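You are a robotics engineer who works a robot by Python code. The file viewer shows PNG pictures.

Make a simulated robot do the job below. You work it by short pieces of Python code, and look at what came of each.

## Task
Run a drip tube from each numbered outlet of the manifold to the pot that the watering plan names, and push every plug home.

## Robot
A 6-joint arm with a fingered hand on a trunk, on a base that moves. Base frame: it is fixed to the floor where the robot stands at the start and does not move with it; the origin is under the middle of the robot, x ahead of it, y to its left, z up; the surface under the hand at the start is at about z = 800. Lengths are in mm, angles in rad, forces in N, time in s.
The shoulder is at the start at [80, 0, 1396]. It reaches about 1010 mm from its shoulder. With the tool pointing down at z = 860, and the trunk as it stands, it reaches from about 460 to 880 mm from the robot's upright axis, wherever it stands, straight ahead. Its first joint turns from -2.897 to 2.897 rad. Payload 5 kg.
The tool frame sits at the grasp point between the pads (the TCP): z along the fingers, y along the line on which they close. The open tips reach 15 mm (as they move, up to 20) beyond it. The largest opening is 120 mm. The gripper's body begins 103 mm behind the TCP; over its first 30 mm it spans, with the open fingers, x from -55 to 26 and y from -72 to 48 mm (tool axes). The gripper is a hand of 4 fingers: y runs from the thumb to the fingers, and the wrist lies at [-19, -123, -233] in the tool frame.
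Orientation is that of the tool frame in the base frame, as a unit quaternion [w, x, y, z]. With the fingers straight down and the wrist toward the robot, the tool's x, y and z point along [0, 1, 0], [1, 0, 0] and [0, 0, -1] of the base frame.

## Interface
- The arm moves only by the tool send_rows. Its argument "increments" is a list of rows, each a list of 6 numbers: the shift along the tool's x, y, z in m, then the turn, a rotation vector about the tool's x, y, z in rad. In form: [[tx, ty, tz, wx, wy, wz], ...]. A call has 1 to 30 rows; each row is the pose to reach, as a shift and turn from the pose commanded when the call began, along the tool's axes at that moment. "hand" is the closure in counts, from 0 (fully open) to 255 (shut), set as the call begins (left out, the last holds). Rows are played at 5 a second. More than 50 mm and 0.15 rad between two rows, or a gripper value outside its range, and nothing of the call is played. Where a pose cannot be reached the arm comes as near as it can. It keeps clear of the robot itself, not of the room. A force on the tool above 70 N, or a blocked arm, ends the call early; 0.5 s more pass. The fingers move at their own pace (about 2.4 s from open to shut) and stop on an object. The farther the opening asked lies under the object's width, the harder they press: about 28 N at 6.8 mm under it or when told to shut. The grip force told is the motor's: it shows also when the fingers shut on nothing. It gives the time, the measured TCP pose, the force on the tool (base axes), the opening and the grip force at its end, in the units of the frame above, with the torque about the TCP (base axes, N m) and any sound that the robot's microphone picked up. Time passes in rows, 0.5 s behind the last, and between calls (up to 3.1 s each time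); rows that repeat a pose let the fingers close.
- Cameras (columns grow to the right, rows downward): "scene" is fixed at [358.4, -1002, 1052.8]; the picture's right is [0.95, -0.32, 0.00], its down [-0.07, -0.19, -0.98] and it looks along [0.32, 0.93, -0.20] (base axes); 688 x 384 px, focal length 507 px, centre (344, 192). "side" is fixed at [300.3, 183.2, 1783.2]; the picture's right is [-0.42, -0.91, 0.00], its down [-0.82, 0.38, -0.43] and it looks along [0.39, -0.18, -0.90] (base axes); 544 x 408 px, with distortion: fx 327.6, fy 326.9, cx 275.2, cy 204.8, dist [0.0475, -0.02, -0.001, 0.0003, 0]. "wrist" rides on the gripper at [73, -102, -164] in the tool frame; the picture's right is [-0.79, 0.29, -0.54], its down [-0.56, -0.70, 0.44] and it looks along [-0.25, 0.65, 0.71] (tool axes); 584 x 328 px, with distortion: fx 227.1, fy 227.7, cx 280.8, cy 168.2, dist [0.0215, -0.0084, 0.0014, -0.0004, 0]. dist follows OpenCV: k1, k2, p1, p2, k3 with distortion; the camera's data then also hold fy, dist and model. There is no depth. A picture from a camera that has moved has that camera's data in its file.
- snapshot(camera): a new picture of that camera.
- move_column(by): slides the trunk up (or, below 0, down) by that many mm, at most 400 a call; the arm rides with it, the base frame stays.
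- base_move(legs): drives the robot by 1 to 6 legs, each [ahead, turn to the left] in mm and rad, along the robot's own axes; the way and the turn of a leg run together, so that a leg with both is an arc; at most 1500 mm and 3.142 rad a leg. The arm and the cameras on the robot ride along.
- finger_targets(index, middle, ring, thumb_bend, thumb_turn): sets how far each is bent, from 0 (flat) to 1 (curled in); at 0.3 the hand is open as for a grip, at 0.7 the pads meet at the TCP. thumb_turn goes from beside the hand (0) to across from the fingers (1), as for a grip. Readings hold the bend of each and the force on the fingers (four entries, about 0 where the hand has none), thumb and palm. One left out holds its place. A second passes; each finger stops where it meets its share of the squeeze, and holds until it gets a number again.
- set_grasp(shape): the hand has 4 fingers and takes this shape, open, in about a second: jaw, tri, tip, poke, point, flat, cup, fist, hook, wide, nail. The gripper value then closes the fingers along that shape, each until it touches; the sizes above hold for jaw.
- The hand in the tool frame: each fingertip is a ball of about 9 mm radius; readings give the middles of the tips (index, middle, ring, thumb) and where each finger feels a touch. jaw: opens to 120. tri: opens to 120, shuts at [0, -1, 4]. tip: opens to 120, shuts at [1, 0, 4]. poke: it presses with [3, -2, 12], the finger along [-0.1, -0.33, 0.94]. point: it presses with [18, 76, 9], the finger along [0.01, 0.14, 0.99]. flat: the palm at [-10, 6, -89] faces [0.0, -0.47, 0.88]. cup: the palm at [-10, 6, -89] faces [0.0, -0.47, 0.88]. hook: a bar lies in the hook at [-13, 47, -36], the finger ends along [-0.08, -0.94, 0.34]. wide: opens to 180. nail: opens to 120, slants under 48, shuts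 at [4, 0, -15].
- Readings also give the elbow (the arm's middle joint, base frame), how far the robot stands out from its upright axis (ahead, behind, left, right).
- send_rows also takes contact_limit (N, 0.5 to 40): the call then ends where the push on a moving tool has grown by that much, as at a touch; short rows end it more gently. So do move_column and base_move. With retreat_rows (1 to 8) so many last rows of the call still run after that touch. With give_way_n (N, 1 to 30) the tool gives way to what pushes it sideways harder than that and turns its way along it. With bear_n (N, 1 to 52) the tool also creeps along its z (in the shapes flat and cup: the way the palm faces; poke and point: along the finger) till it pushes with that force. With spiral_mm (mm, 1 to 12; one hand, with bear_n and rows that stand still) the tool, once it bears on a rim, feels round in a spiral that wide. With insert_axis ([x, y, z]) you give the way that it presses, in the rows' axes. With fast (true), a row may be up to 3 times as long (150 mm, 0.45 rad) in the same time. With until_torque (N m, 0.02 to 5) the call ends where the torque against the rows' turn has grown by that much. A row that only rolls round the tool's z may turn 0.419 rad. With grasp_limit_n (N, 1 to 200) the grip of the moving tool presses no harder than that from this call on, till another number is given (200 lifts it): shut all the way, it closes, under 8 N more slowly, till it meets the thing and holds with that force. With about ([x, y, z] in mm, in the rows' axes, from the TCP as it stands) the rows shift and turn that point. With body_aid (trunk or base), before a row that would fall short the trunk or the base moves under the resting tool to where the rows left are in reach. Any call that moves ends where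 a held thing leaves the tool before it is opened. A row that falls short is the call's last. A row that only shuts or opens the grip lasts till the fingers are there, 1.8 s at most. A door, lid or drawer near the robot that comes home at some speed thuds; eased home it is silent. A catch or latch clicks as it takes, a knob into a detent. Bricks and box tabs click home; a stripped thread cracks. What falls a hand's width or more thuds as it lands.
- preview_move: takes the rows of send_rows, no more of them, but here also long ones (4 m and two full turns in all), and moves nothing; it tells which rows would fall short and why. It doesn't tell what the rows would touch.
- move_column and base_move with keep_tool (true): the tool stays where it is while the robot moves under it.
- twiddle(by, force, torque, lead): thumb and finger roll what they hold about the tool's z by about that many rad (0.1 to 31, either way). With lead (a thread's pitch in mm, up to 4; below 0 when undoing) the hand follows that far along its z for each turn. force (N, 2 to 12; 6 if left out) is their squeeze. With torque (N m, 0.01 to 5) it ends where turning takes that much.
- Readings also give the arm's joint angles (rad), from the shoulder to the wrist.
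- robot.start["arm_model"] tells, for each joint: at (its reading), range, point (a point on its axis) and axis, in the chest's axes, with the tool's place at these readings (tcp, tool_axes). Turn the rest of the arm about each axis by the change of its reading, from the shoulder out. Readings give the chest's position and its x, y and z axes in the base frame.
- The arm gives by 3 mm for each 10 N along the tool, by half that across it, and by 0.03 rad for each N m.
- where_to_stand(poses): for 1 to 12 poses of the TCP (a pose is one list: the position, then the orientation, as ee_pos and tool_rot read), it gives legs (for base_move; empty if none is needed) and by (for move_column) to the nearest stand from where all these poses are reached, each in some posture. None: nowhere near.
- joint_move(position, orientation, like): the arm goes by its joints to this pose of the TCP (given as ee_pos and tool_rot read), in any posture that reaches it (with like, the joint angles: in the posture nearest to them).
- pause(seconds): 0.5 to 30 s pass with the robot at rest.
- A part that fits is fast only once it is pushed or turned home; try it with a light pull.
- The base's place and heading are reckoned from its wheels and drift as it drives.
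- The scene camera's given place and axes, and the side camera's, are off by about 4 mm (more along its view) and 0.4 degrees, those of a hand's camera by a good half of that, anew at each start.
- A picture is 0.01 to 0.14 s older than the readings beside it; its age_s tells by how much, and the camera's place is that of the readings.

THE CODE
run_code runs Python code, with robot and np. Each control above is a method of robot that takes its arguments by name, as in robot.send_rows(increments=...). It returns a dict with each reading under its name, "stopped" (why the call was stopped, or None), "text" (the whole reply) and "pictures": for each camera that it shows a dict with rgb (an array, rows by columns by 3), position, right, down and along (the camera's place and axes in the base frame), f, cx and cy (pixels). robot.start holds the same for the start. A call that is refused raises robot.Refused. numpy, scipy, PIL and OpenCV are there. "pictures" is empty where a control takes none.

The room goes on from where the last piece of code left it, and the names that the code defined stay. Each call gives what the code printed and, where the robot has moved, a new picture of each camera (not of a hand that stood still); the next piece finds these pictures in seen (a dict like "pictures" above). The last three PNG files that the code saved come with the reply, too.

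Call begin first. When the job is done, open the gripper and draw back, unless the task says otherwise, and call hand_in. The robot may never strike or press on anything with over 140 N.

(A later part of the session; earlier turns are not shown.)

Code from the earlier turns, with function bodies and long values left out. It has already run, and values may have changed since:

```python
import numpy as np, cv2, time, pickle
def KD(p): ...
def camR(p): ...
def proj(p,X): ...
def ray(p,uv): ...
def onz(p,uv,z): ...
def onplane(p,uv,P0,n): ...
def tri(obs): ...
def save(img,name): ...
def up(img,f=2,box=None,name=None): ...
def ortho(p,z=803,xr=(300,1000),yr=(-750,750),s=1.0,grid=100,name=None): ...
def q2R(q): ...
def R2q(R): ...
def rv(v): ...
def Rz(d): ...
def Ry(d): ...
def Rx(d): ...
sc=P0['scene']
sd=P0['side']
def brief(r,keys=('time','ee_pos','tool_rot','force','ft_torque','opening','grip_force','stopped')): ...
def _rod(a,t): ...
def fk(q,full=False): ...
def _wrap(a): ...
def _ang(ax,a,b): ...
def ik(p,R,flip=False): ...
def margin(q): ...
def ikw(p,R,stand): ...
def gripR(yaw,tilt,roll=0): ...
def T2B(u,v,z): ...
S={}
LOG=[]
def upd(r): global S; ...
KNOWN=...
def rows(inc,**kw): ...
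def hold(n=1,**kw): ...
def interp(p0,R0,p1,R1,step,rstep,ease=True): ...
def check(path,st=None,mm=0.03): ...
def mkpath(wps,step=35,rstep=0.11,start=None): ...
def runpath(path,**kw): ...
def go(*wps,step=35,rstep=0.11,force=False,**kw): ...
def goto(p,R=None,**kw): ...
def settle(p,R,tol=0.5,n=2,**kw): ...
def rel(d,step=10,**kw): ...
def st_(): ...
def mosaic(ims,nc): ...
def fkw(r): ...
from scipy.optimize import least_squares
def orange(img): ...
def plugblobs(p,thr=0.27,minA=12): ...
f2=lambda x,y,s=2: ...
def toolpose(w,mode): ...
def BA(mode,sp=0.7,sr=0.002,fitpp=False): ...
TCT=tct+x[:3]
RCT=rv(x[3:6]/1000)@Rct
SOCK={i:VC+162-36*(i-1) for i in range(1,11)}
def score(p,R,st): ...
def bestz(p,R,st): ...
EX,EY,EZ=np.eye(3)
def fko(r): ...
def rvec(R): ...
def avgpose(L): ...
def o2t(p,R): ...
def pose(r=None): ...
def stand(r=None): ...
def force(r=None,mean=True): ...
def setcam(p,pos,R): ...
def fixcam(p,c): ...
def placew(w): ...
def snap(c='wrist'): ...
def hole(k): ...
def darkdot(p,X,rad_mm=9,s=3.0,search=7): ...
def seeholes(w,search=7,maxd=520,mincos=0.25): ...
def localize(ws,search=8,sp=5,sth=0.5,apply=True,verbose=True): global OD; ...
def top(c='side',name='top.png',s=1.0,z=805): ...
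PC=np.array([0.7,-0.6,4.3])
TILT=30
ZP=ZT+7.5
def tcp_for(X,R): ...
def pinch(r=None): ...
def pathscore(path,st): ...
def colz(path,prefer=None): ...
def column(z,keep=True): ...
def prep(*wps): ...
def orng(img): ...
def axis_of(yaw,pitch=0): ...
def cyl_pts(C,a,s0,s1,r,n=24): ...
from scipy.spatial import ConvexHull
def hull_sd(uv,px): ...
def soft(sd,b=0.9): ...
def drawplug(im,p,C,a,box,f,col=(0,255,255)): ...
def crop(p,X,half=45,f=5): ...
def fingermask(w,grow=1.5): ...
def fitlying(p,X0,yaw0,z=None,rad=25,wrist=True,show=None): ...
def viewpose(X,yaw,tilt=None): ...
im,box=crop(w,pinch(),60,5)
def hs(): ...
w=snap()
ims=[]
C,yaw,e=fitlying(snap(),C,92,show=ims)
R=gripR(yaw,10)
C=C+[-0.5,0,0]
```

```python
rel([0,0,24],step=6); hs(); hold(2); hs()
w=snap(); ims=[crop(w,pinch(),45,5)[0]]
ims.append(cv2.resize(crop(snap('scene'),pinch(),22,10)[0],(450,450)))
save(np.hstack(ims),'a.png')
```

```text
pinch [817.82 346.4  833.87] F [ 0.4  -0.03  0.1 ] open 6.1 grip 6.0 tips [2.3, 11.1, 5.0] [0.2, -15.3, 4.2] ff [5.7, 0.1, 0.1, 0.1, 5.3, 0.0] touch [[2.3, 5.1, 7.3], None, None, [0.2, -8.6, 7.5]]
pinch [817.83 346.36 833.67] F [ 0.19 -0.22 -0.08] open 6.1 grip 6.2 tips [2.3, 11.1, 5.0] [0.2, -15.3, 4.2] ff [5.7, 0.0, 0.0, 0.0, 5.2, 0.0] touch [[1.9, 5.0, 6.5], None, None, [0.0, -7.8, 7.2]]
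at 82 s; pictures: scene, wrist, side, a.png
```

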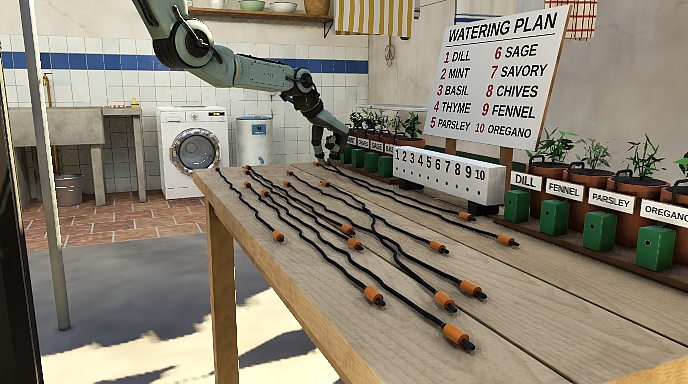

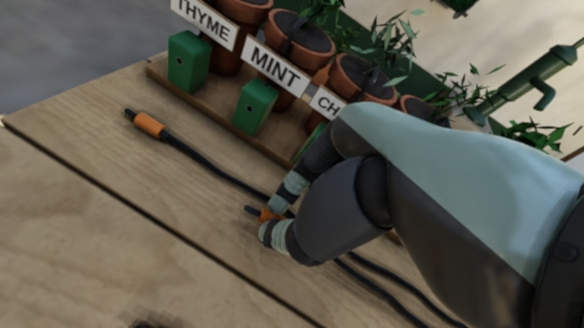

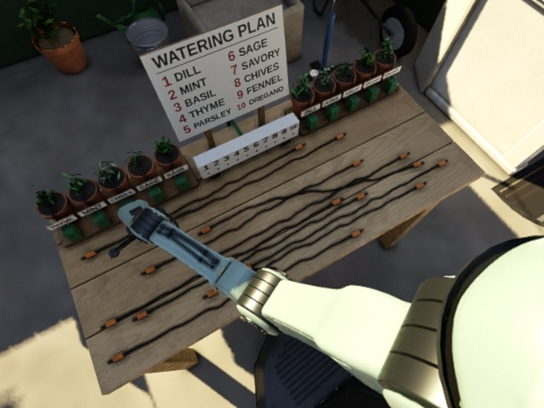

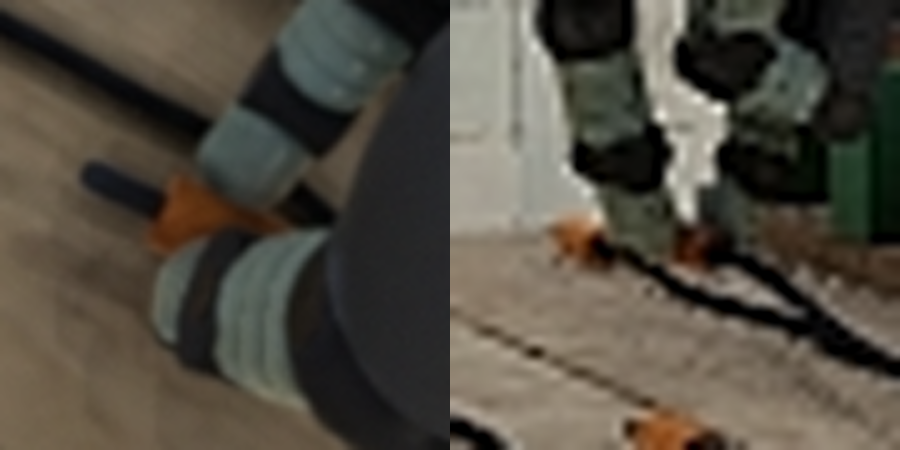

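```python
rel([0,0,-14],step=6)
ims=[]
for F in (9,12,16,20):
    hold(5,hand=255,grasp_limit_n=F); print(F,end=' '); hs()
    ims.append(crop(snap(),pinch(),40,5)[0])
    if S['stopped'] or not S.get('touch'): break
save(np.hstack(ims),'a.png')
```

```text
9 pinch [817.51 346.88 820.23] F [ 0.14 -0.02 -0.33] open 5.0 grip 9.2 tips [2.3, 11.1, 5.0] [0.2, -15.3, 4.2] ff [7.9, 0.0, 0.1, 0.1, 7.7, 0.0] touch [[2.1, 5.2, 6.4], None, None, [-0.3, -8.1, 7.1]]
12 pinch [817.51 346.83 820.23] F [ 0.06  0.04 -0.14] open 3.1 grip 11.7 tips [3.6, 10.8, 5.7] [-0.1, -14.4, 3.5] ff [10.7, 0.0, 0.0, 0.0, 10.5, 0.1] touch [[2.3, 4.6, 8.3], None, None, [0.3, -8.4, 7.6]]
   >> stopped in row 5: the held thing left the tool; the commanded pose is now the measured one ['stopped in row 5: the held thing left the tool; the commanded pose is now the measured one']
16 pinch [818.27 347.11 820.54] F [0.04 0.14 0.11] open 0.0 grip 15.6 tips [1.7, 6.2, 5.7] [-1.0, -9.5, 3.0] ff [0.0, 0.0, 0.0, 0.0, 0.0, 0.0] touch None
at 87 s; pictures: scene, wrist, side, a.png
```

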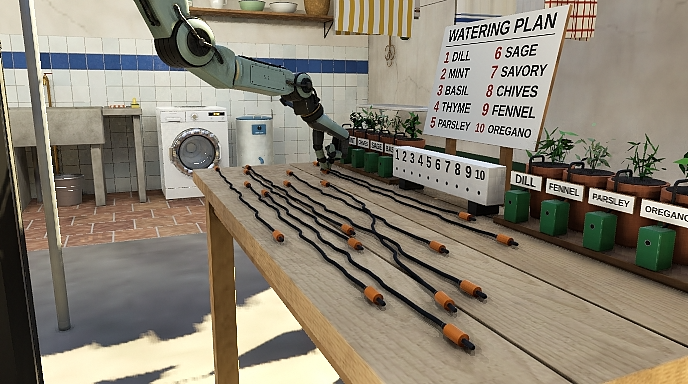

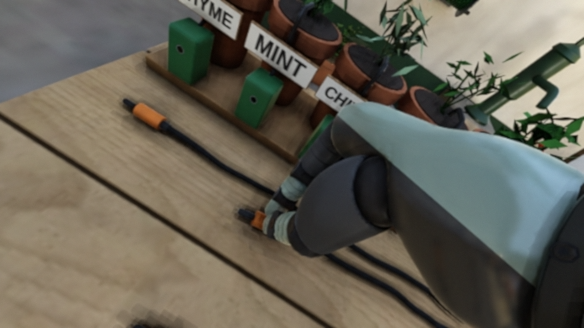

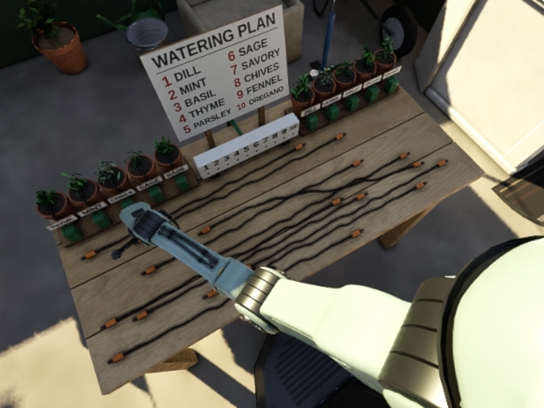

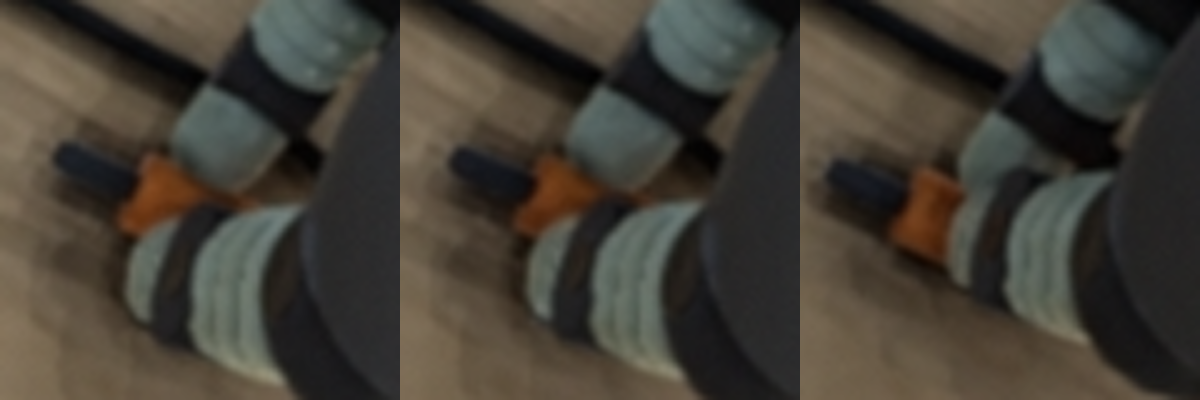

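```python
scT=fixcam(sc,'scene'); sdT=fixcam(sd,'side')
for n,a,b in [('signBL',(1058,330),(537,425)),('signBR',(1340,378),(868,285)),('signTR',(1425,12),(843,15)),('signTL',(1113,68),(420,170)),('manifTR',(1232,424),(897,364)),('dill label TL',(1279,427),(902,338)),('dill label BR',(1353,476),(957,326))]:
    print(n,*tri([(scT,f2(*a,2.5)),(sdT,f2(*b,3))]))
lib5='''
ZT=800.0; ZP=ZT+8
def hs(): print('pinch',pinch(),'F',force(),'open',S['opening'],'grip',S['grip_force'],'tips',S['fingertips'][0],S['fingertips'][3],'ff',[S['finger forces'][i] for i in (0,4)],'touch',S.get('touch'))
def upd(r):
    global S
    S=r
    extra=[l for l in r['text'].split('\\n') if l.split(':')[0] not in KNOWN and l!=r['stopped']]
    r['extra']=extra
    if r['stopped'] or extra: print('   >>',(r['stopped'] or '').split(';')[0],extra if extra else '')
    LOG.append({k:v for k,v in r.items() if k not in('pictures','text')})
    return r
def look(X,yaw,ims=None,tilt=None):
    wp=viewpose(X,yaw,tilt); go(wp,hand=190); hold(2)
    C,y,e=fitlying(snap(),X,yaw,show=ims); print('plug',C,'yaw %.1f fit %.2f'%(y,e)); return C,y
def grasp(C,yaw,tilt=15,roll=3,F=7,bear=4,back=0,ims=None,hand=202,rev=False):
    R=gripR(yaw+(180 if rev else 0),tilt,-roll if False else roll); C=np.array([C[0],C[1],ZP])-back*axis_of(yaw)
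    go((tcp_for(C+[0,0,30],R),R),hand=hand,step=20)
    goto(tcp_for(C+[0,0,10],R),R,step=10)
    goto(tcp_for(C+[0,0,-4],R),R,step=1.5,contact_limit=3); hs()
    hold(3,bear_n=bear); hs()
    hold(7,hand=255,grasp_limit_n=F,bear_n=bear); hs()
    if ims is not None: ims.append(crop(snap(),pinch(),45,5)[0])
'''
open('lib5.py','w').write(lib5); exec(lib5)
print(gripR(0,0,3)[:,1])
rel([0,0,20],step=10,hand=200)
ims=[]; C,yaw=look(C,95,ims)
grasp(C,yaw,ims=ims)
rel([0,0,24],step=6); hold(2); hs(); ims.append(crop(snap(),pinch(),45,5)[0])
save(np.hstack(ims),'a.png')
```

```text
signBL [998.51 112.83 935.32] [0.42, 0.35]
signBR [ 998.62 -288.09  930.34] [1.19, 0.67]
signTR [1059.09 -283.74 1202.16] [0.36, 0.25]
signTL [1056.11  112.87 1203.2 ] [0.98, 1.06]
manifTR [ 909.16 -274.64  898.01] [1.37, 0.77]
dill label TL [ 935.76 -297.31  898.57] [0.45, 0.25]
dill label BR [ 934.91 -374.47  875.91] [0.54, 0.27]
[ 0.   -1.   -0.05]
plug [816.55 349.47 808.  ] yaw 100.7 fit 0.27
   >> stopped in row 8: the force on the tool changed by as much as was asked 
pinch [817.31 350.98 812.36] F [-0.49  0.14  0.8 ] open 25.2 grip 0.2 tips [0.5, 21.0, 5.1] [-0.1, -23.2, 2.8] ff [0.8, 0.1] touch [[-5.7, 21.2, 14.0], None, None, None]
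pinch [816.75 351.29 811.29] F [ 0.25 -0.23  2.93] open 26.2 grip 0.1 tips [0.5, 21.0, 5.1] [-0.1, -23.2, 2.8] ff [4.1, 0.1] touch [[-6.1, 21.7, 14.0], None, None, None]
pinch [816.46 351.26 811.22] F [-0.19 -0.21  3.67] open 6.7 grip 6.6 tips [2.8, 9.9, 5.2] [-0.4, -16.9, 3.3] ff [7.5, 7.3] touch [[1.1, 5.3, 8.3], None, None, [0.2, -8.8, 5.4]]
pinch [816.5  350.85 833.62] F [ 0.13 -0.24 -0.35] open 8.6 grip 3.4 tips [1.3, 11.8, 5.1] [1.5, -15.7, 2.5] ff [2.8, 2.6] touch [[2.2, 3.3, 6.6], None, None, [-1.0, -8.6, 6.2]]
at 99 s; pictures: scene, wrist, side, a.png
```

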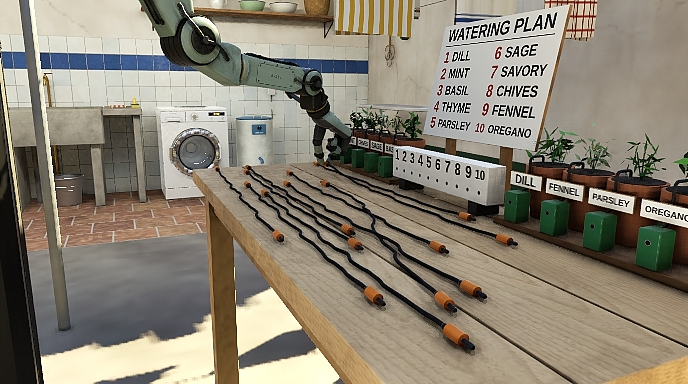

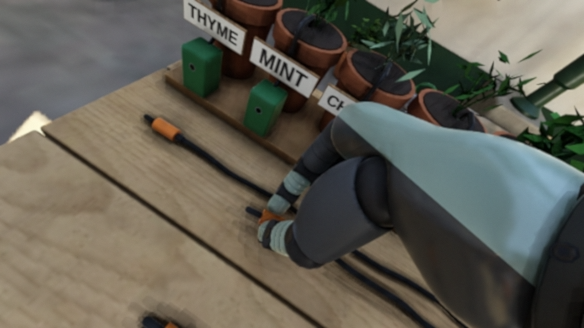

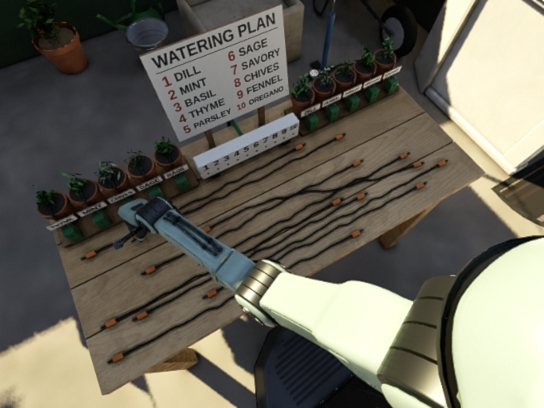

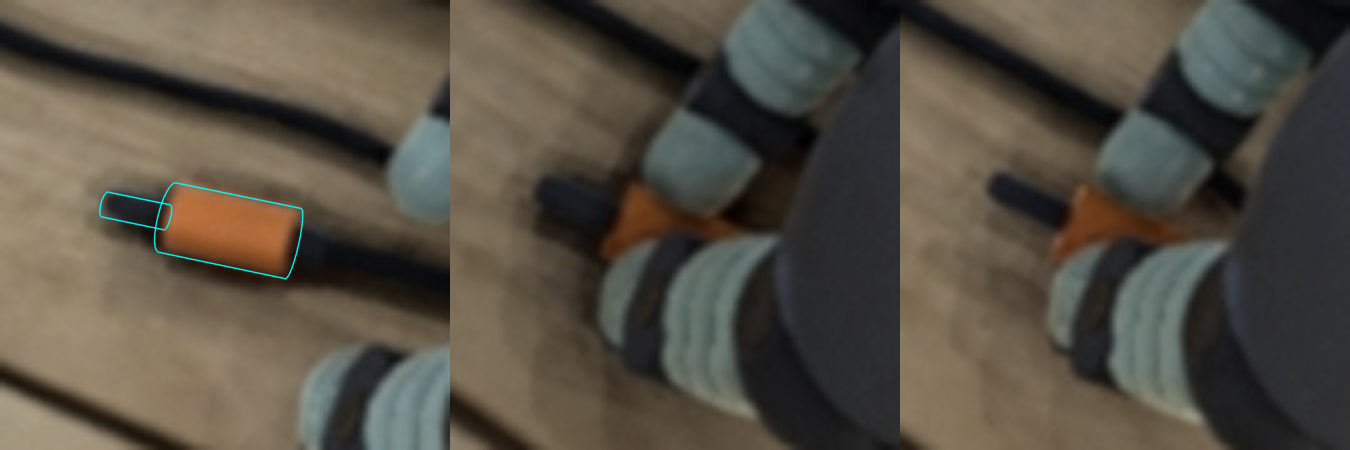

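```python
hold(4,hand=255,grasp_limit_n=7); hs()
p0=pinch()
def W(X,yaw,tilt=15,roll=0):
    R=gripR(yaw,tilt,roll); return tcp_for(X,R),R
wps=[W([800,330,865],90),W([770,200,870],45),W([800,80,860],5),W([840,SOCK[1],855],0)]
print(prep(*wps,W([890,SOCK[1],854],0)))
go(*wps,step=15,rstep=0.07); hold(2); hs()
w=snap(); ims=[crop(w,pinch()+[25,0,0],55,5)[0]]
ims.append(cv2.resize(crop(snap('scene'),pinch()+[25,0,0],27,10)[0],(550,550)))
save(np.hstack(ims),'a.png'); localize([w],apply=False)
```

```text
pinch [816.5  350.8  833.62] F [-0.01  0.07 -0.24] open 8.8 grip 3.4 tips [1.3, 11.8, 5.1] [1.5, -15.7, 2.5] ff [2.8, 2.8] touch [[1.3, 5.0, 7.5], None, None, [-0.3, -8.1, 6.1]]
(np.float64(1400.0), np.float64(0.28238642413553844))
   >> stopped in row 7: the held thing left the tool 
pinch [796.13 311.43 866.22] F [-0.09  0.11  0.21] open 0.0 grip 7.2 tips [3.5, 4.9, 5.1] [0.8, -8.8, 3.5] ff [0.0, 0.1] touch None
localize [['CHIVES', 'MINT', 'THYME']] d [-0.54 -0.39 -0.09] sd [1.38 2.22 0.17] cost 0.3
at 104 s; pictures: scene, wrist, side, a.png
```

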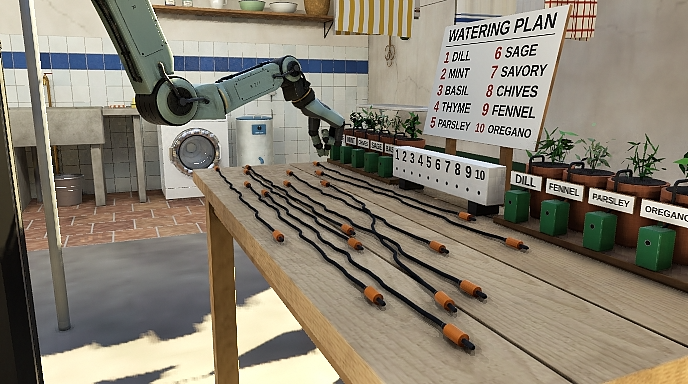

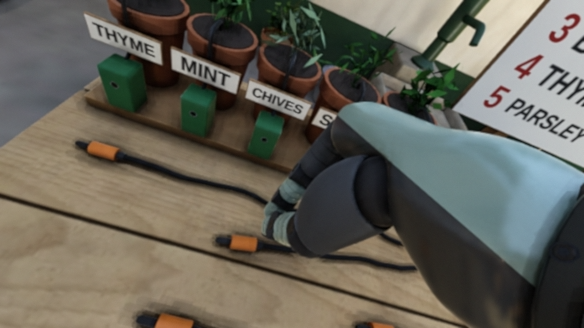

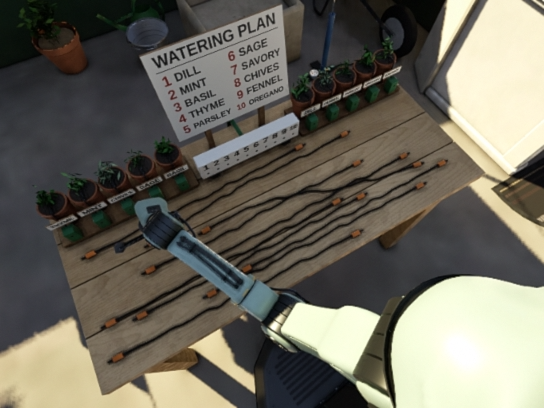

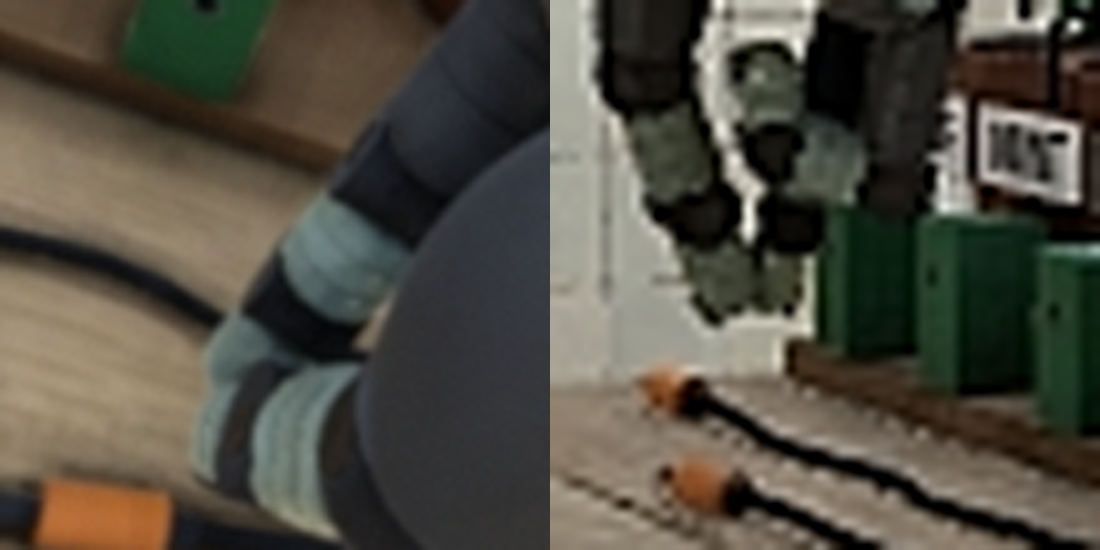

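```python
w=snap(); X=onz(w,np.array([243,243]),ZP); print(X)
upd(robot.set_grasp(shape='nail')); hold(4,hand=190,grasp_limit_n=200); hs()
PCN=np.array([3.0,-0.5,-15.5]); PCT=PC.copy(); PC=PCN
def viewpose(X,yaw,tilt=0):
    R=gripR(yaw,tilt or 0); a=axis_of(yaw); n=np.cross(EZ,a)
    return tcp_for(np.array([X[0],X[1],ZP])-48*a+8*n+[0,0,32],R),R
print(prep(viewpose(X,92),W(X,92,0)))
ims=[]; C,yaw=look(X,92,ims); hs()
save(np.hstack(ims),'a.png')
```

```text
[788.94 325.89 808.  ]
pinch [796.33 311.49 866.38] F [-0.29 -0.23 -0.04] open 30.0 grip 0.1 tips [2.7, 25.0, -13.3] [2.5, -24.5, -16.8] ff [0.0, 0.0] touch None
(np.float64(1400.0), np.float64(0.3696087756210269))
plug [789.91 325.76 808.  ] yaw 96.6 fit 0.24
pinch [781.81 277.87 840.67] F [-0.59  0.18  0.16] open 30.1 grip 0.1 tips [2.7, 25.0, -13.3] [2.5, -24.5, -16.8] ff [0.1, 0.0] touch None
at 110 s; pictures: scene, wrist, side, a.png
```

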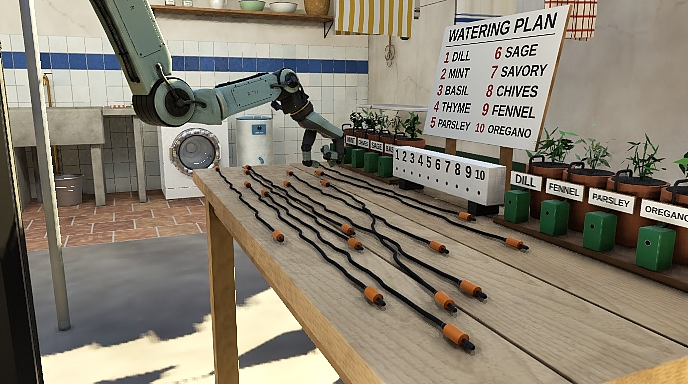

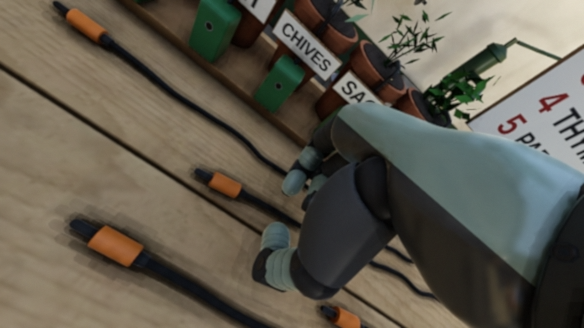

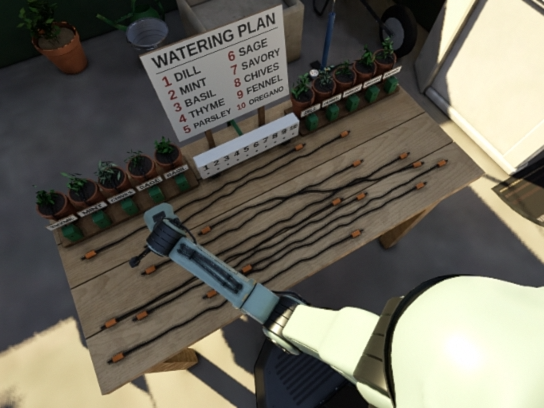

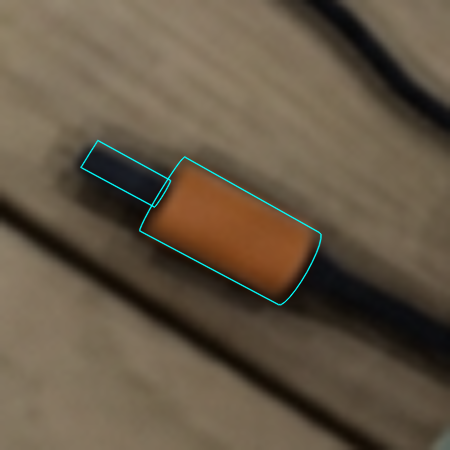

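```python
grasp(C,yaw,tilt=0,roll=0,F=5,bear=3,back=2,ims=ims,hand=198)
rel([0,0,16],step=8); hold(2); hs(); ims.append(crop(snap(),pinch(),45,5)[0])
save(np.hstack(ims),'a.png')
```

```text
>> stopped in row 10: the force on the tool changed by as much as was asked 
pinch [791.11 323.62 809.7 ] F [0.3  1.28 1.9 ] open 26.3 grip 0.0 tips [4.6, 22.3, -14.5] [3.0, -23.8, -16.0] ff [1.8, 0.1] touch [[8.4, 17.0, -5.2], None, None, None]
pinch [791.19 323.89 809.66] F [-0.53 -0.09  2.4 ] open 27.6 grip 0.0 tips [3.8, 22.5, -15.2] [3.0, -23.8, -16.0] ff [2.8, 0.0] touch [[8.0, 17.6, -6.3], None, None, None]
pinch [791.39 324.27 809.01] F [ 0.78 -0.08  2.51] open 9.3 grip 5.2 tips [5.1, 11.5, -15.1] [2.8, -16.9, -17.2] ff [5.6, 3.9] touch [[5.8, 9.0, -12.3], None, None, [3.9, -9.2, -15.7]]
pinch [790.26 323.72 823.28] F [ 0.05 -0.26  0.05] open 9.2 grip 4.8 tips [5.1, 11.5, -15.1] [2.8, -16.9, -17.2] ff [3.4, 3.4] touch [[4.4, 5.1, -14.2], None, None, [3.8, -9.0, -14.7]]
at 120 s; pictures: scene, wrist, side, a.png
```

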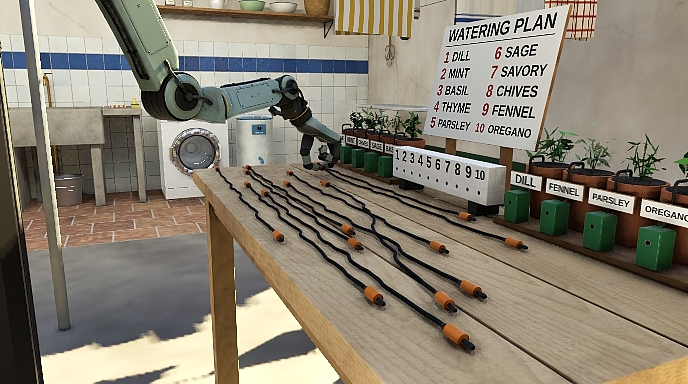

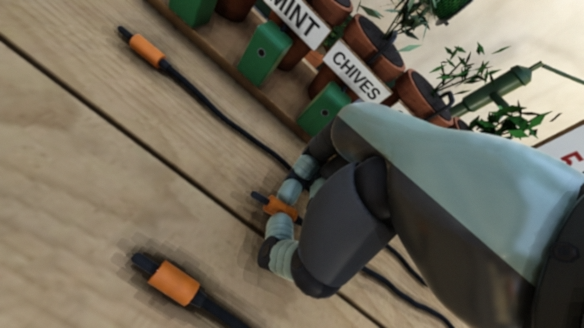

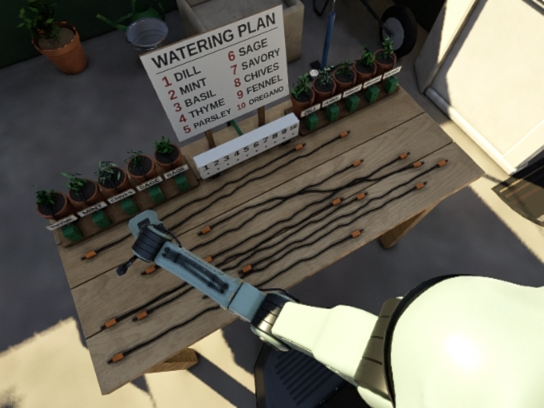

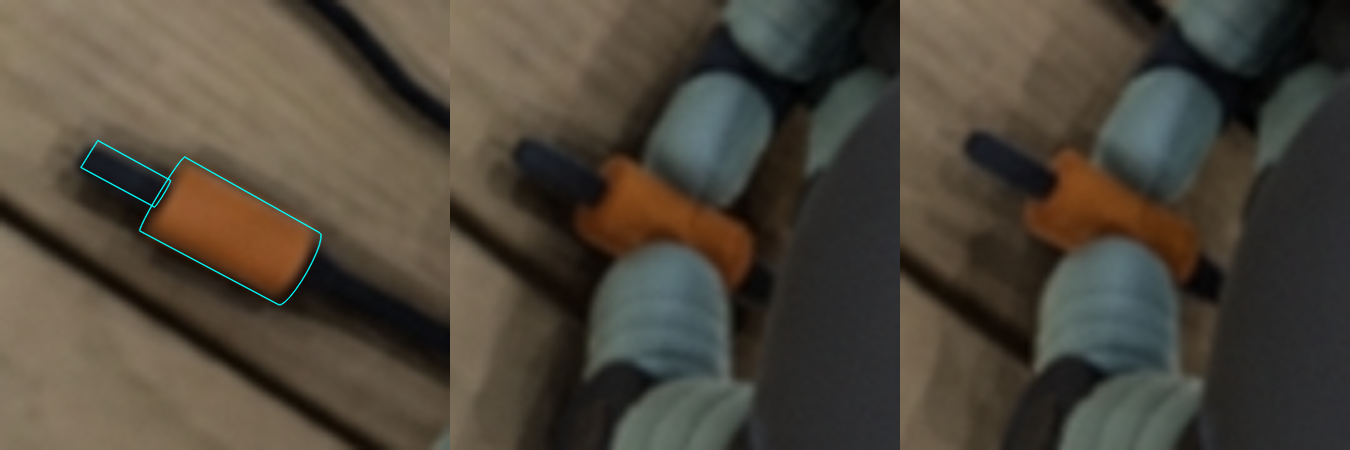

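```python
rel([0,0,-6],step=6)
ims=[]
for F in (9,13,18,24):
    hold(5,hand=255,grasp_limit_n=F); print(F,end=' '); hs()
    ims.append(crop(snap(),pinch(),40,5)[0])
    if S['stopped'] or not S.get('touch'): break
save(np.hstack(ims),'a.png')
```

```text
9 pinch [789.65 323.53 817.69] F [-0.08  0.05 -0.08] open 7.2 grip 8.6 tips [4.6, 10.6, -15.7] [2.7, -16.3, -16.7] ff [8.1, 8.0] touch [[4.4, 4.8, -14.4], None, None, [4.6, -9.0, -15.1]]
13 pinch [789.7  323.52 817.69] F [-0.16  0.1   0.03] open 6.4 grip 13.7 tips [4.6, 10.6, -15.7] [2.7, -16.3, -16.7] ff [12.4, 12.2] touch [[5.0, 4.8, -14.1], None, None, [3.7, -7.9, -15.3]]
18 pinch [789.74 323.37 817.69] F [-0.09 -0.04 -0.22] open 6.3 grip 17.8 tips [9.0, 9.7, -15.0] [3.1, -15.4, -17.2] ff [15.5, 15.5] touch [[7.2, 5.2, -14.2], None, None, [4.5, -7.9, -14.5]]
24 pinch [789.68 323.52 817.68] F [-0.07 -0.15  0.02] open 5.3 grip 24.3 tips [4.6, 10.2, -15.0] [4.4, -14.8, -16.7] ff [22.2, 21.9] touch [[4.8, 3.8, -14.1], None, None, [4.7, -9.3, -15.0]]
at 125 s; pictures: scene, wrist, side, a.png
```

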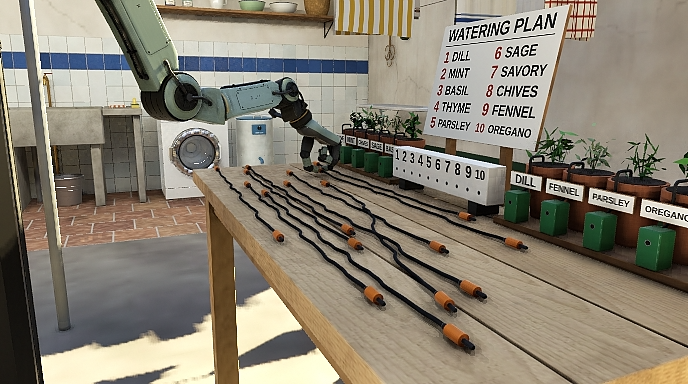

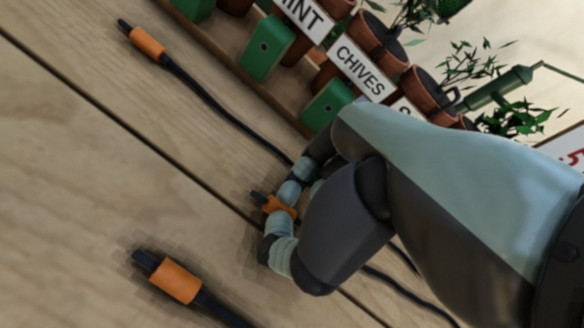

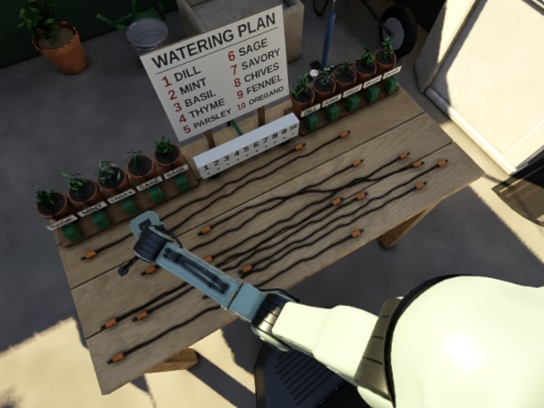

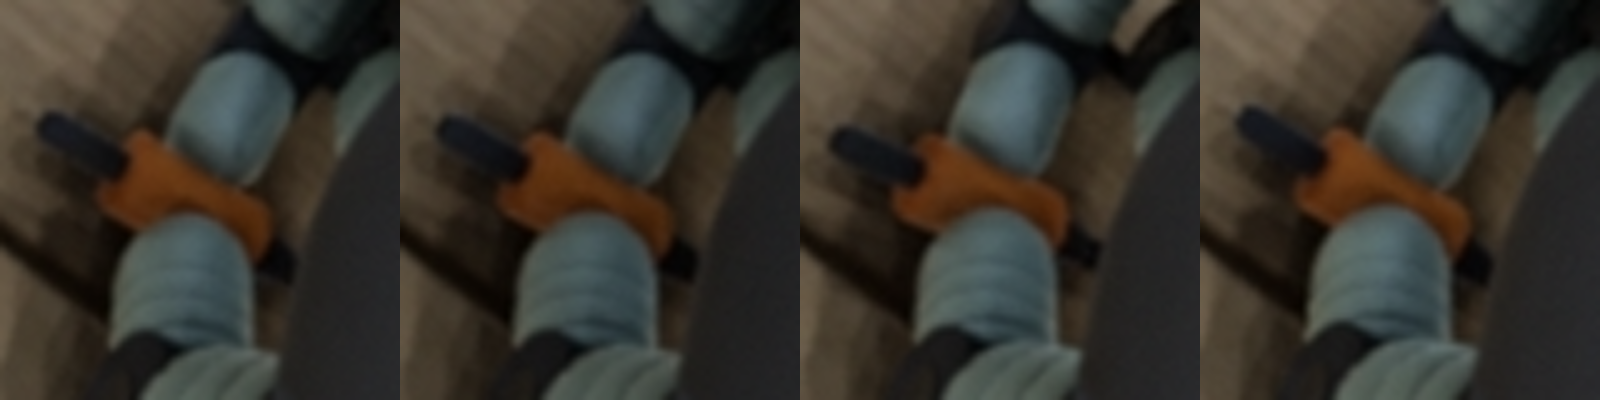

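```python
ims=[]
for F in (24,13):
    hold(3,hand=255,grasp_limit_n=F)
    for i in range(5):
        hold(1); print(F,S['time'],S['grip_force'],S['fingertips'][0],S['fingertips'][3],S['touch'])
        ims.append(crop(snap(),pinch(),32,5)[0])
save(mosaic(ims,5),'a.png')
```

```text
24 125.7 23.9 [4.6, 10.2, -15.0] [4.4, -14.8, -16.7] [[4.5, 3.6, -13.8], None, None, [3.8, -9.0, -14.9]]
24 126.0 24.2 [4.6, 10.2, -15.0] [4.4, -14.8, -16.7] [[3.9, 4.6, -14.5], None, None, [3.9, -8.8, -14.7]]
24 126.3 23.7 [4.6, 10.2, -15.0] [4.4, -14.8, -16.7] [[5.5, 4.2, -14.2], None, None, [3.8, -8.7, -15.2]]
24 126.6 23.9 [4.6, 10.2, -15.0] [4.4, -14.8, -16.7] [[4.4, 3.3, -13.7], None, None, [3.7, -9.4, -15.1]]
24 126.9 24.0 [4.6, 10.2, -15.0] [4.4, -14.8, -16.7] [[4.9, 4.4, -14.3], None, None, [3.8, -8.8, -15.0]]
13 128.3 12.9 [4.6, 10.2, -15.0] [3.2, -16.2, -15.6] [[5.0, 3.3, -12.5], None, None, [3.7, -9.2, -14.1]]
13 128.6 13.1 [4.6, 10.2, -15.0] [3.2, -16.2, -15.6] [[4.5, 3.3, -12.9], None, None, [4.3, -8.6, -14.8]]
13 128.9 12.8 [4.6, 10.2, -15.0] [3.2, -16.2, -15.6] [[3.7, 4.0, -13.0], None, None, [3.8, -8.5, -14.5]]
13 129.2 13.5 [4.6, 10.2, -15.0] [3.2, -16.2, -15.6] [[3.6, 4.0, -13.1], None, None, [4.0, -9.0, -13.3]]
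13 129.5 13.1 [4.6, 10.2, -15.0] [3.2, -16.2, -15.6] [[4.7, 4.1, -12.8], None, None, [4.1, -8.9, -13.8]]
at 130 s; pictures: scene, wrist, side, a.png
```

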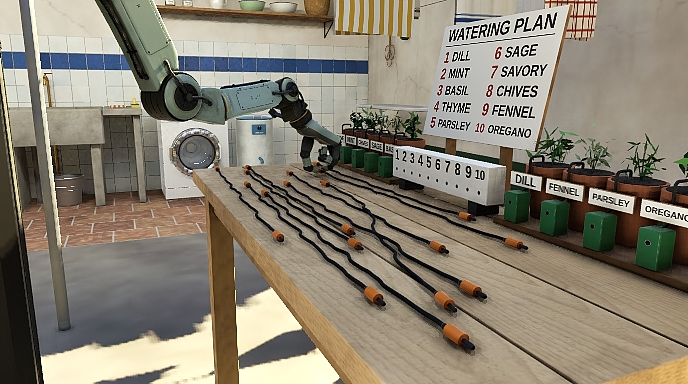

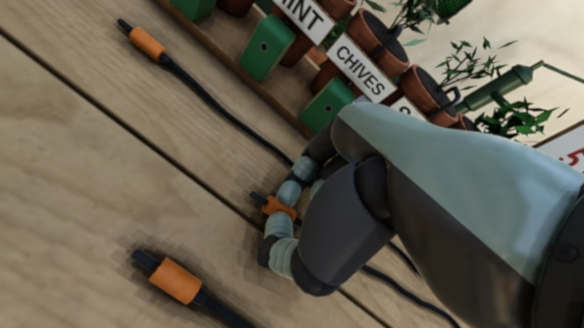

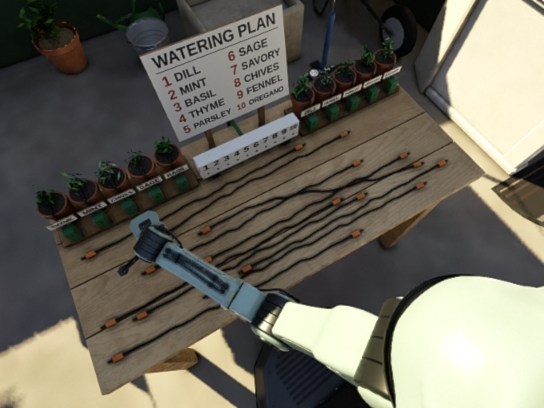

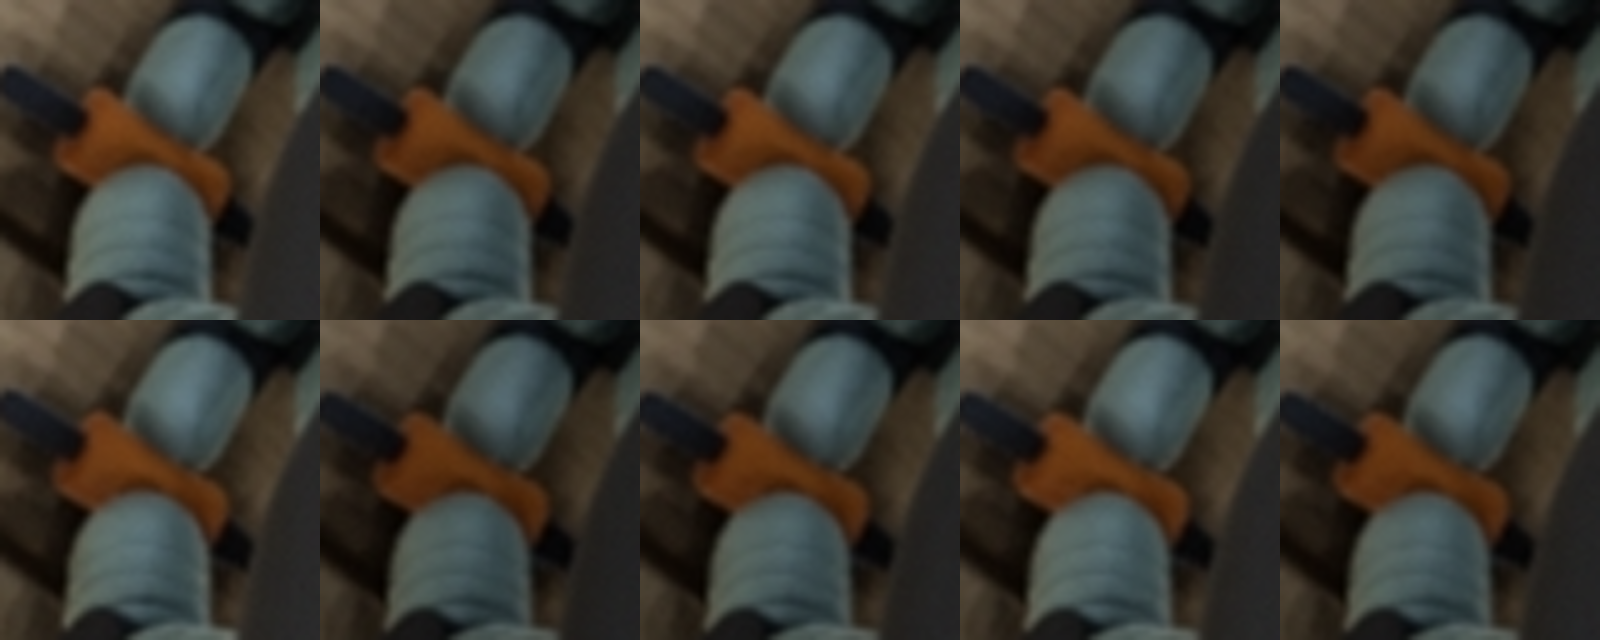

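```python
hold(4,hand=255,grasp_limit_n=20)
def W(X,yaw,tilt=0,roll=0):
    R=gripR(yaw,tilt,roll); return tcp_for(X,R),R
wps=[W([790,322,850],95),W([770,220,860],60),W([770,110,860],15,0,15),W([828,SOCK[1],852],0,0,20)]
print(prep(*wps,W([885,SOCK[1],850],0,0,20)))
go(*wps,step=15,rstep=0.06); hold(2); hs()
w=snap(); ims=[crop(w,pinch()+[15,0,0],55,5)[0]]
ims.append(cv2.resize(crop(snap('scene'),pinch()+[25,0,0],27,10)[0],(550,550)))
save(np.hstack(ims),'a.png'); localize([w],apply=False)
```

```text
(np.float64(1450.0), np.float64(0.2900899442248144))
pinch [829.27  75.27 851.96] F [ 0.04 -0.15 -0.17] open 4.7 grip 19.9 tips [4.8, 10.4, -15.3] [3.5, -14.4, -16.8] ff [18.3, 16.9] touch [[3.4, 4.4, -13.1], None, None, [3.7, -9.1, -12.9]]
localize [[]] d [0. 0. 0.] sd [5.  5.  0.5] cost 0.0
at 141 s; pictures: scene, wrist, side, a.png
```

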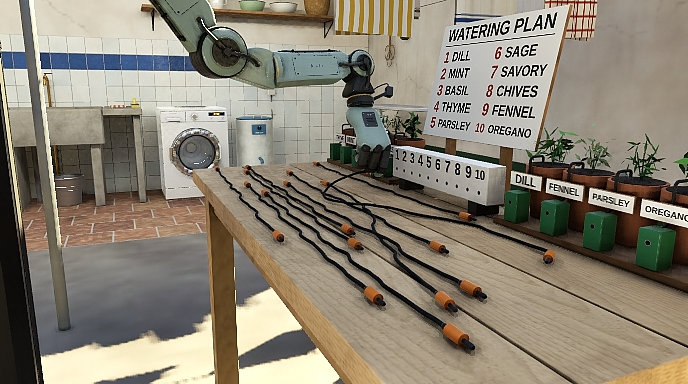

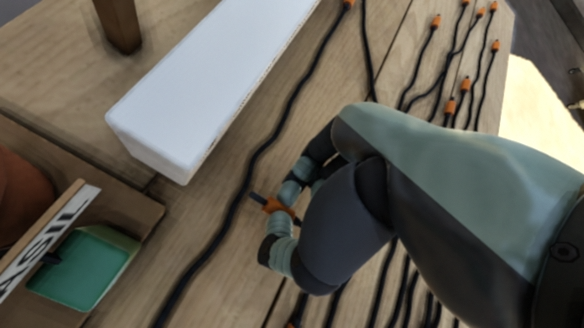

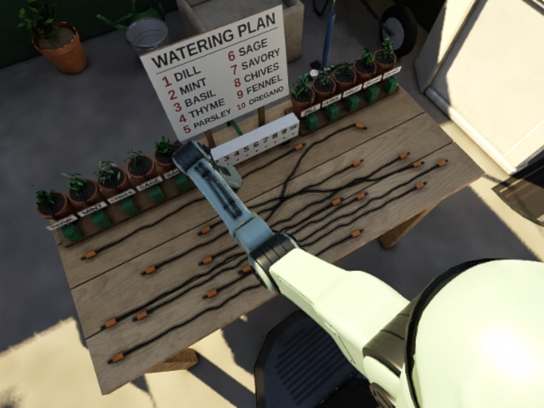

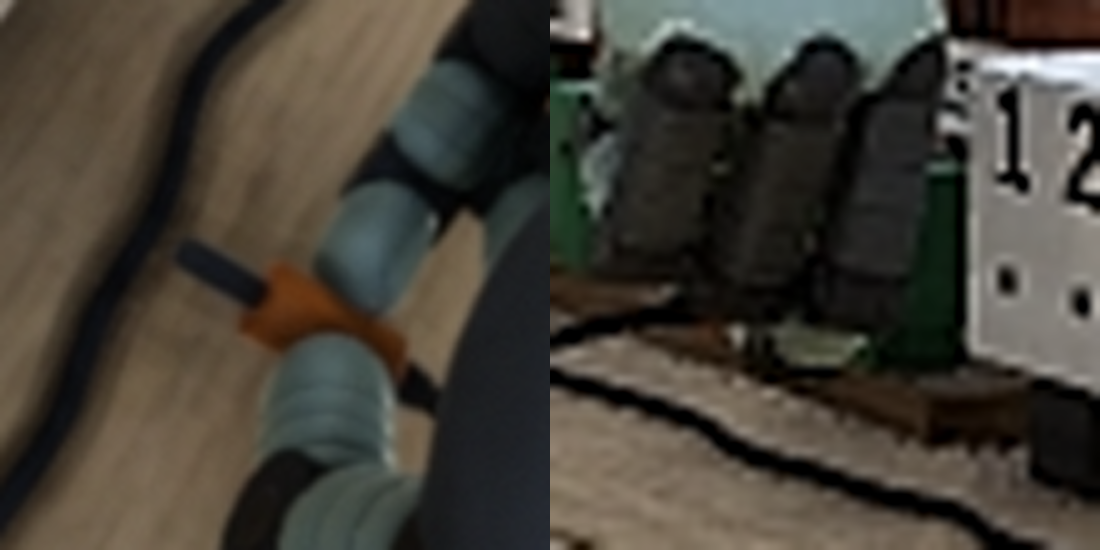

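```python
lib6='''
DIM=dict(L=13.0,r=7.0,n=14.0,rn=2.6)
def toolcam(w): return setcam(w,TCT,RCT)
def nip_pts(C,a,D):
    e=D['L']+D['n']
    return np.vstack([cyl_pts(C,a,D['L'],e-2.0,D['rn'],16),cyl_pts(C,a,e-0.8,e-0.8,D['rn']*0.8,16)[:16],cyl_pts(C,a,e,e,D['rn']*0.45,16)[:16]])
def taxis(yaw,pitch):
    y,p=np.radians([yaw,pitch]); return np.array([np.cos(y)*np.cos(p),np.sin(y)*np.cos(p),np.sin(p)])
def touchmean(n=4):
    T=[]
    for i in range(n):
        hold(1); t=S.get('touch')
        if not t or t[0] is None or t[3] is None: raise RuntimeError('nothing between the tips: %s'%t)
        T.append([t[0],t[3]])
    return np.mean(T,0)
def inhand(w,T,pitch=0,dims=False,ims=None,freez=False):
    cam=toolcam(w); Tm=T.mean(0); img=w['rgb'].astype(float)
    c=proj(cam,Tm+[10,0,0]); yy,xx=np.mgrid[int(c[1])-30:int(c[1])+31,int(c[0])-36:int(c[0])+30]
    px=np.c_[xx.ravel(),yy.ravel()].astype(float); val=img[yy.ravel(),xx.ravel()]
    ok=np.ones(len(px),bool)
    for t,sg,rr in((T[0],1,10.0),(T[1],-1,11.0)):
        for d in(7,14,22):
            X=t+[0,sg*d,-2-0.3*(d-7)]; uv=proj(cam,X); ok&=np.linalg.norm(px-uv,axis=1)>rr*227/((X-TCT)@RCT[2])*1.03+0.5
    def model(x):
        D=dict(DIM)
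        if dims: D.update(L=x[3],r=x[4],n=x[5],rn=x[6])
        a=taxis(x[2],pitch); C=np.array([Tm[0],x[1],Tm[2]])+a*x[0]
        return C,a,D
    def sds(x,px):
        C,a,D=model(x)
        return hull_sd(proj(cam,cyl_pts(C,a,-D['L'],D['L'],D['r'])),px),hull_sd(proj(cam,nip_pts(C,a,D)),px)
    def mk(x0,band):
        sb,sn=sds(x0,px); C,a,D=model(x0)
        u0=proj(cam,Tm); ad=proj(cam,Tm+10*a)-u0; ad/=np.linalg.norm(ad)
        sel=ok&(np.minimum(sb,sn)<band)&((px-u0)@ad>-4)
        P=px[sel];V=val[sel]; g=(P-P.mean(0))/20
        def res(x):
            sb,sn=sds(x,P); ab=soft(sb,0.8); an=soft(sn,0.8)
            wb=(1-an)*ab; wg=(1-an)*(1-ab)
            A=np.c_[an,wb,wb*g[:,0],wb*g[:,1],wg,wg*g[:,0],wg*g[:,1]]
            co=np.linalg.lstsq(A,V,rcond=None)[0]
            return np.r_[((A@co-V)/8).ravel(),(x[1]-Tm[1])/0.15]
        return res
    # coarse start from the orange front edge
    o=orng(w['rgb'])[yy.ravel(),xx.ravel()]; best=None
    for s0 in np.arange(-9,9.1,1.5):
        for y0 in(-14,-7,0,7,14):
            x=[s0,Tm[1],y0,13,7,14,2.6]; sb,sn=sds(x,px[ok]); m=(sb<0)&(sn>0)
            sc_=(np.where(o[ok]>14,1,-0.7)*m).sum()+0.5*((val[ok,2]>val[ok,0]-2)*(sn<0)).sum()
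            if best is None or sc_>best[0]: best=(sc_,x)
    x=np.array(best[1][:7 if dims else 3],float)
    for band in(4,2.5):
        s=least_squares(mk(x,band),x,loss='soft_l1',f_scale=1.5,diff_step=None,x_scale=[1,1,3,1,1,1,1][:len(x)],max_nfev=40); x=s.x
    C,a,D=model(x); tip=C+a*(D['L']+D['n'])
    if ims is not None:
        box=np.array([int(c[0])-36,int(c[1])-30,int(c[0])+30,int(c[1])+30]); f=7; im=up(w['rgb'],f,box)
        for P in(cyl_pts(C,a,-D['L'],D['L'],D['r']),nip_pts(C,a,D)):
            uv=proj(cam,P); h=ConvexHull(uv); cv2.polylines(im,[np.round(((uv[h.vertices]-box[:2]+.5)*f-.5)*8).astype(np.int32)],True,(0,255,255),1,cv2.LINE_AA,3)
        ims.append(im)
    return dict(C=C,a=a,tip=tip,x=x,rms=float(np.sqrt(2*s.cost/len(s.fun))),T=T)
'''
open('lib6.py','w').write(lib6); exec(lib6)
T=touchmean(5); print(T); w=snap(); ims=[]
for kw in (dict(dims=True),dict(),dict(pitch=-8),dict(pitch=8)):
    G=inhand(w,T,ims=ims,**kw); print(kw,G['x'],G['tip'],G['rms'])
save(mosaic(ims,4),'a.png')
```

```text
[[  5.22   4.26 -13.12]
 [  4.    -9.   -13.  ]]
{'dims': True} [-7398.07    -2.61    -2.7   7412.44     6.44    17.35     2.49] [ 36.29  -4.11 -13.06] 0.8358619471652239
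{} [ 1.56 -2.39 -3.28] [ 33.12  -4.02 -13.06] 0.8602674737703266
{'pitch': -8} [ 2.71 -2.38 -8.28] [ 33.73  -6.62 -17.2 ] 0.9108792934360825
{'pitch': 8} [ 1.11 -2.28  1.41] [32.43 -1.6  -9.15] 0.8789245826192614
at 146 s; pictures: scene, wrist, side, a.png
```

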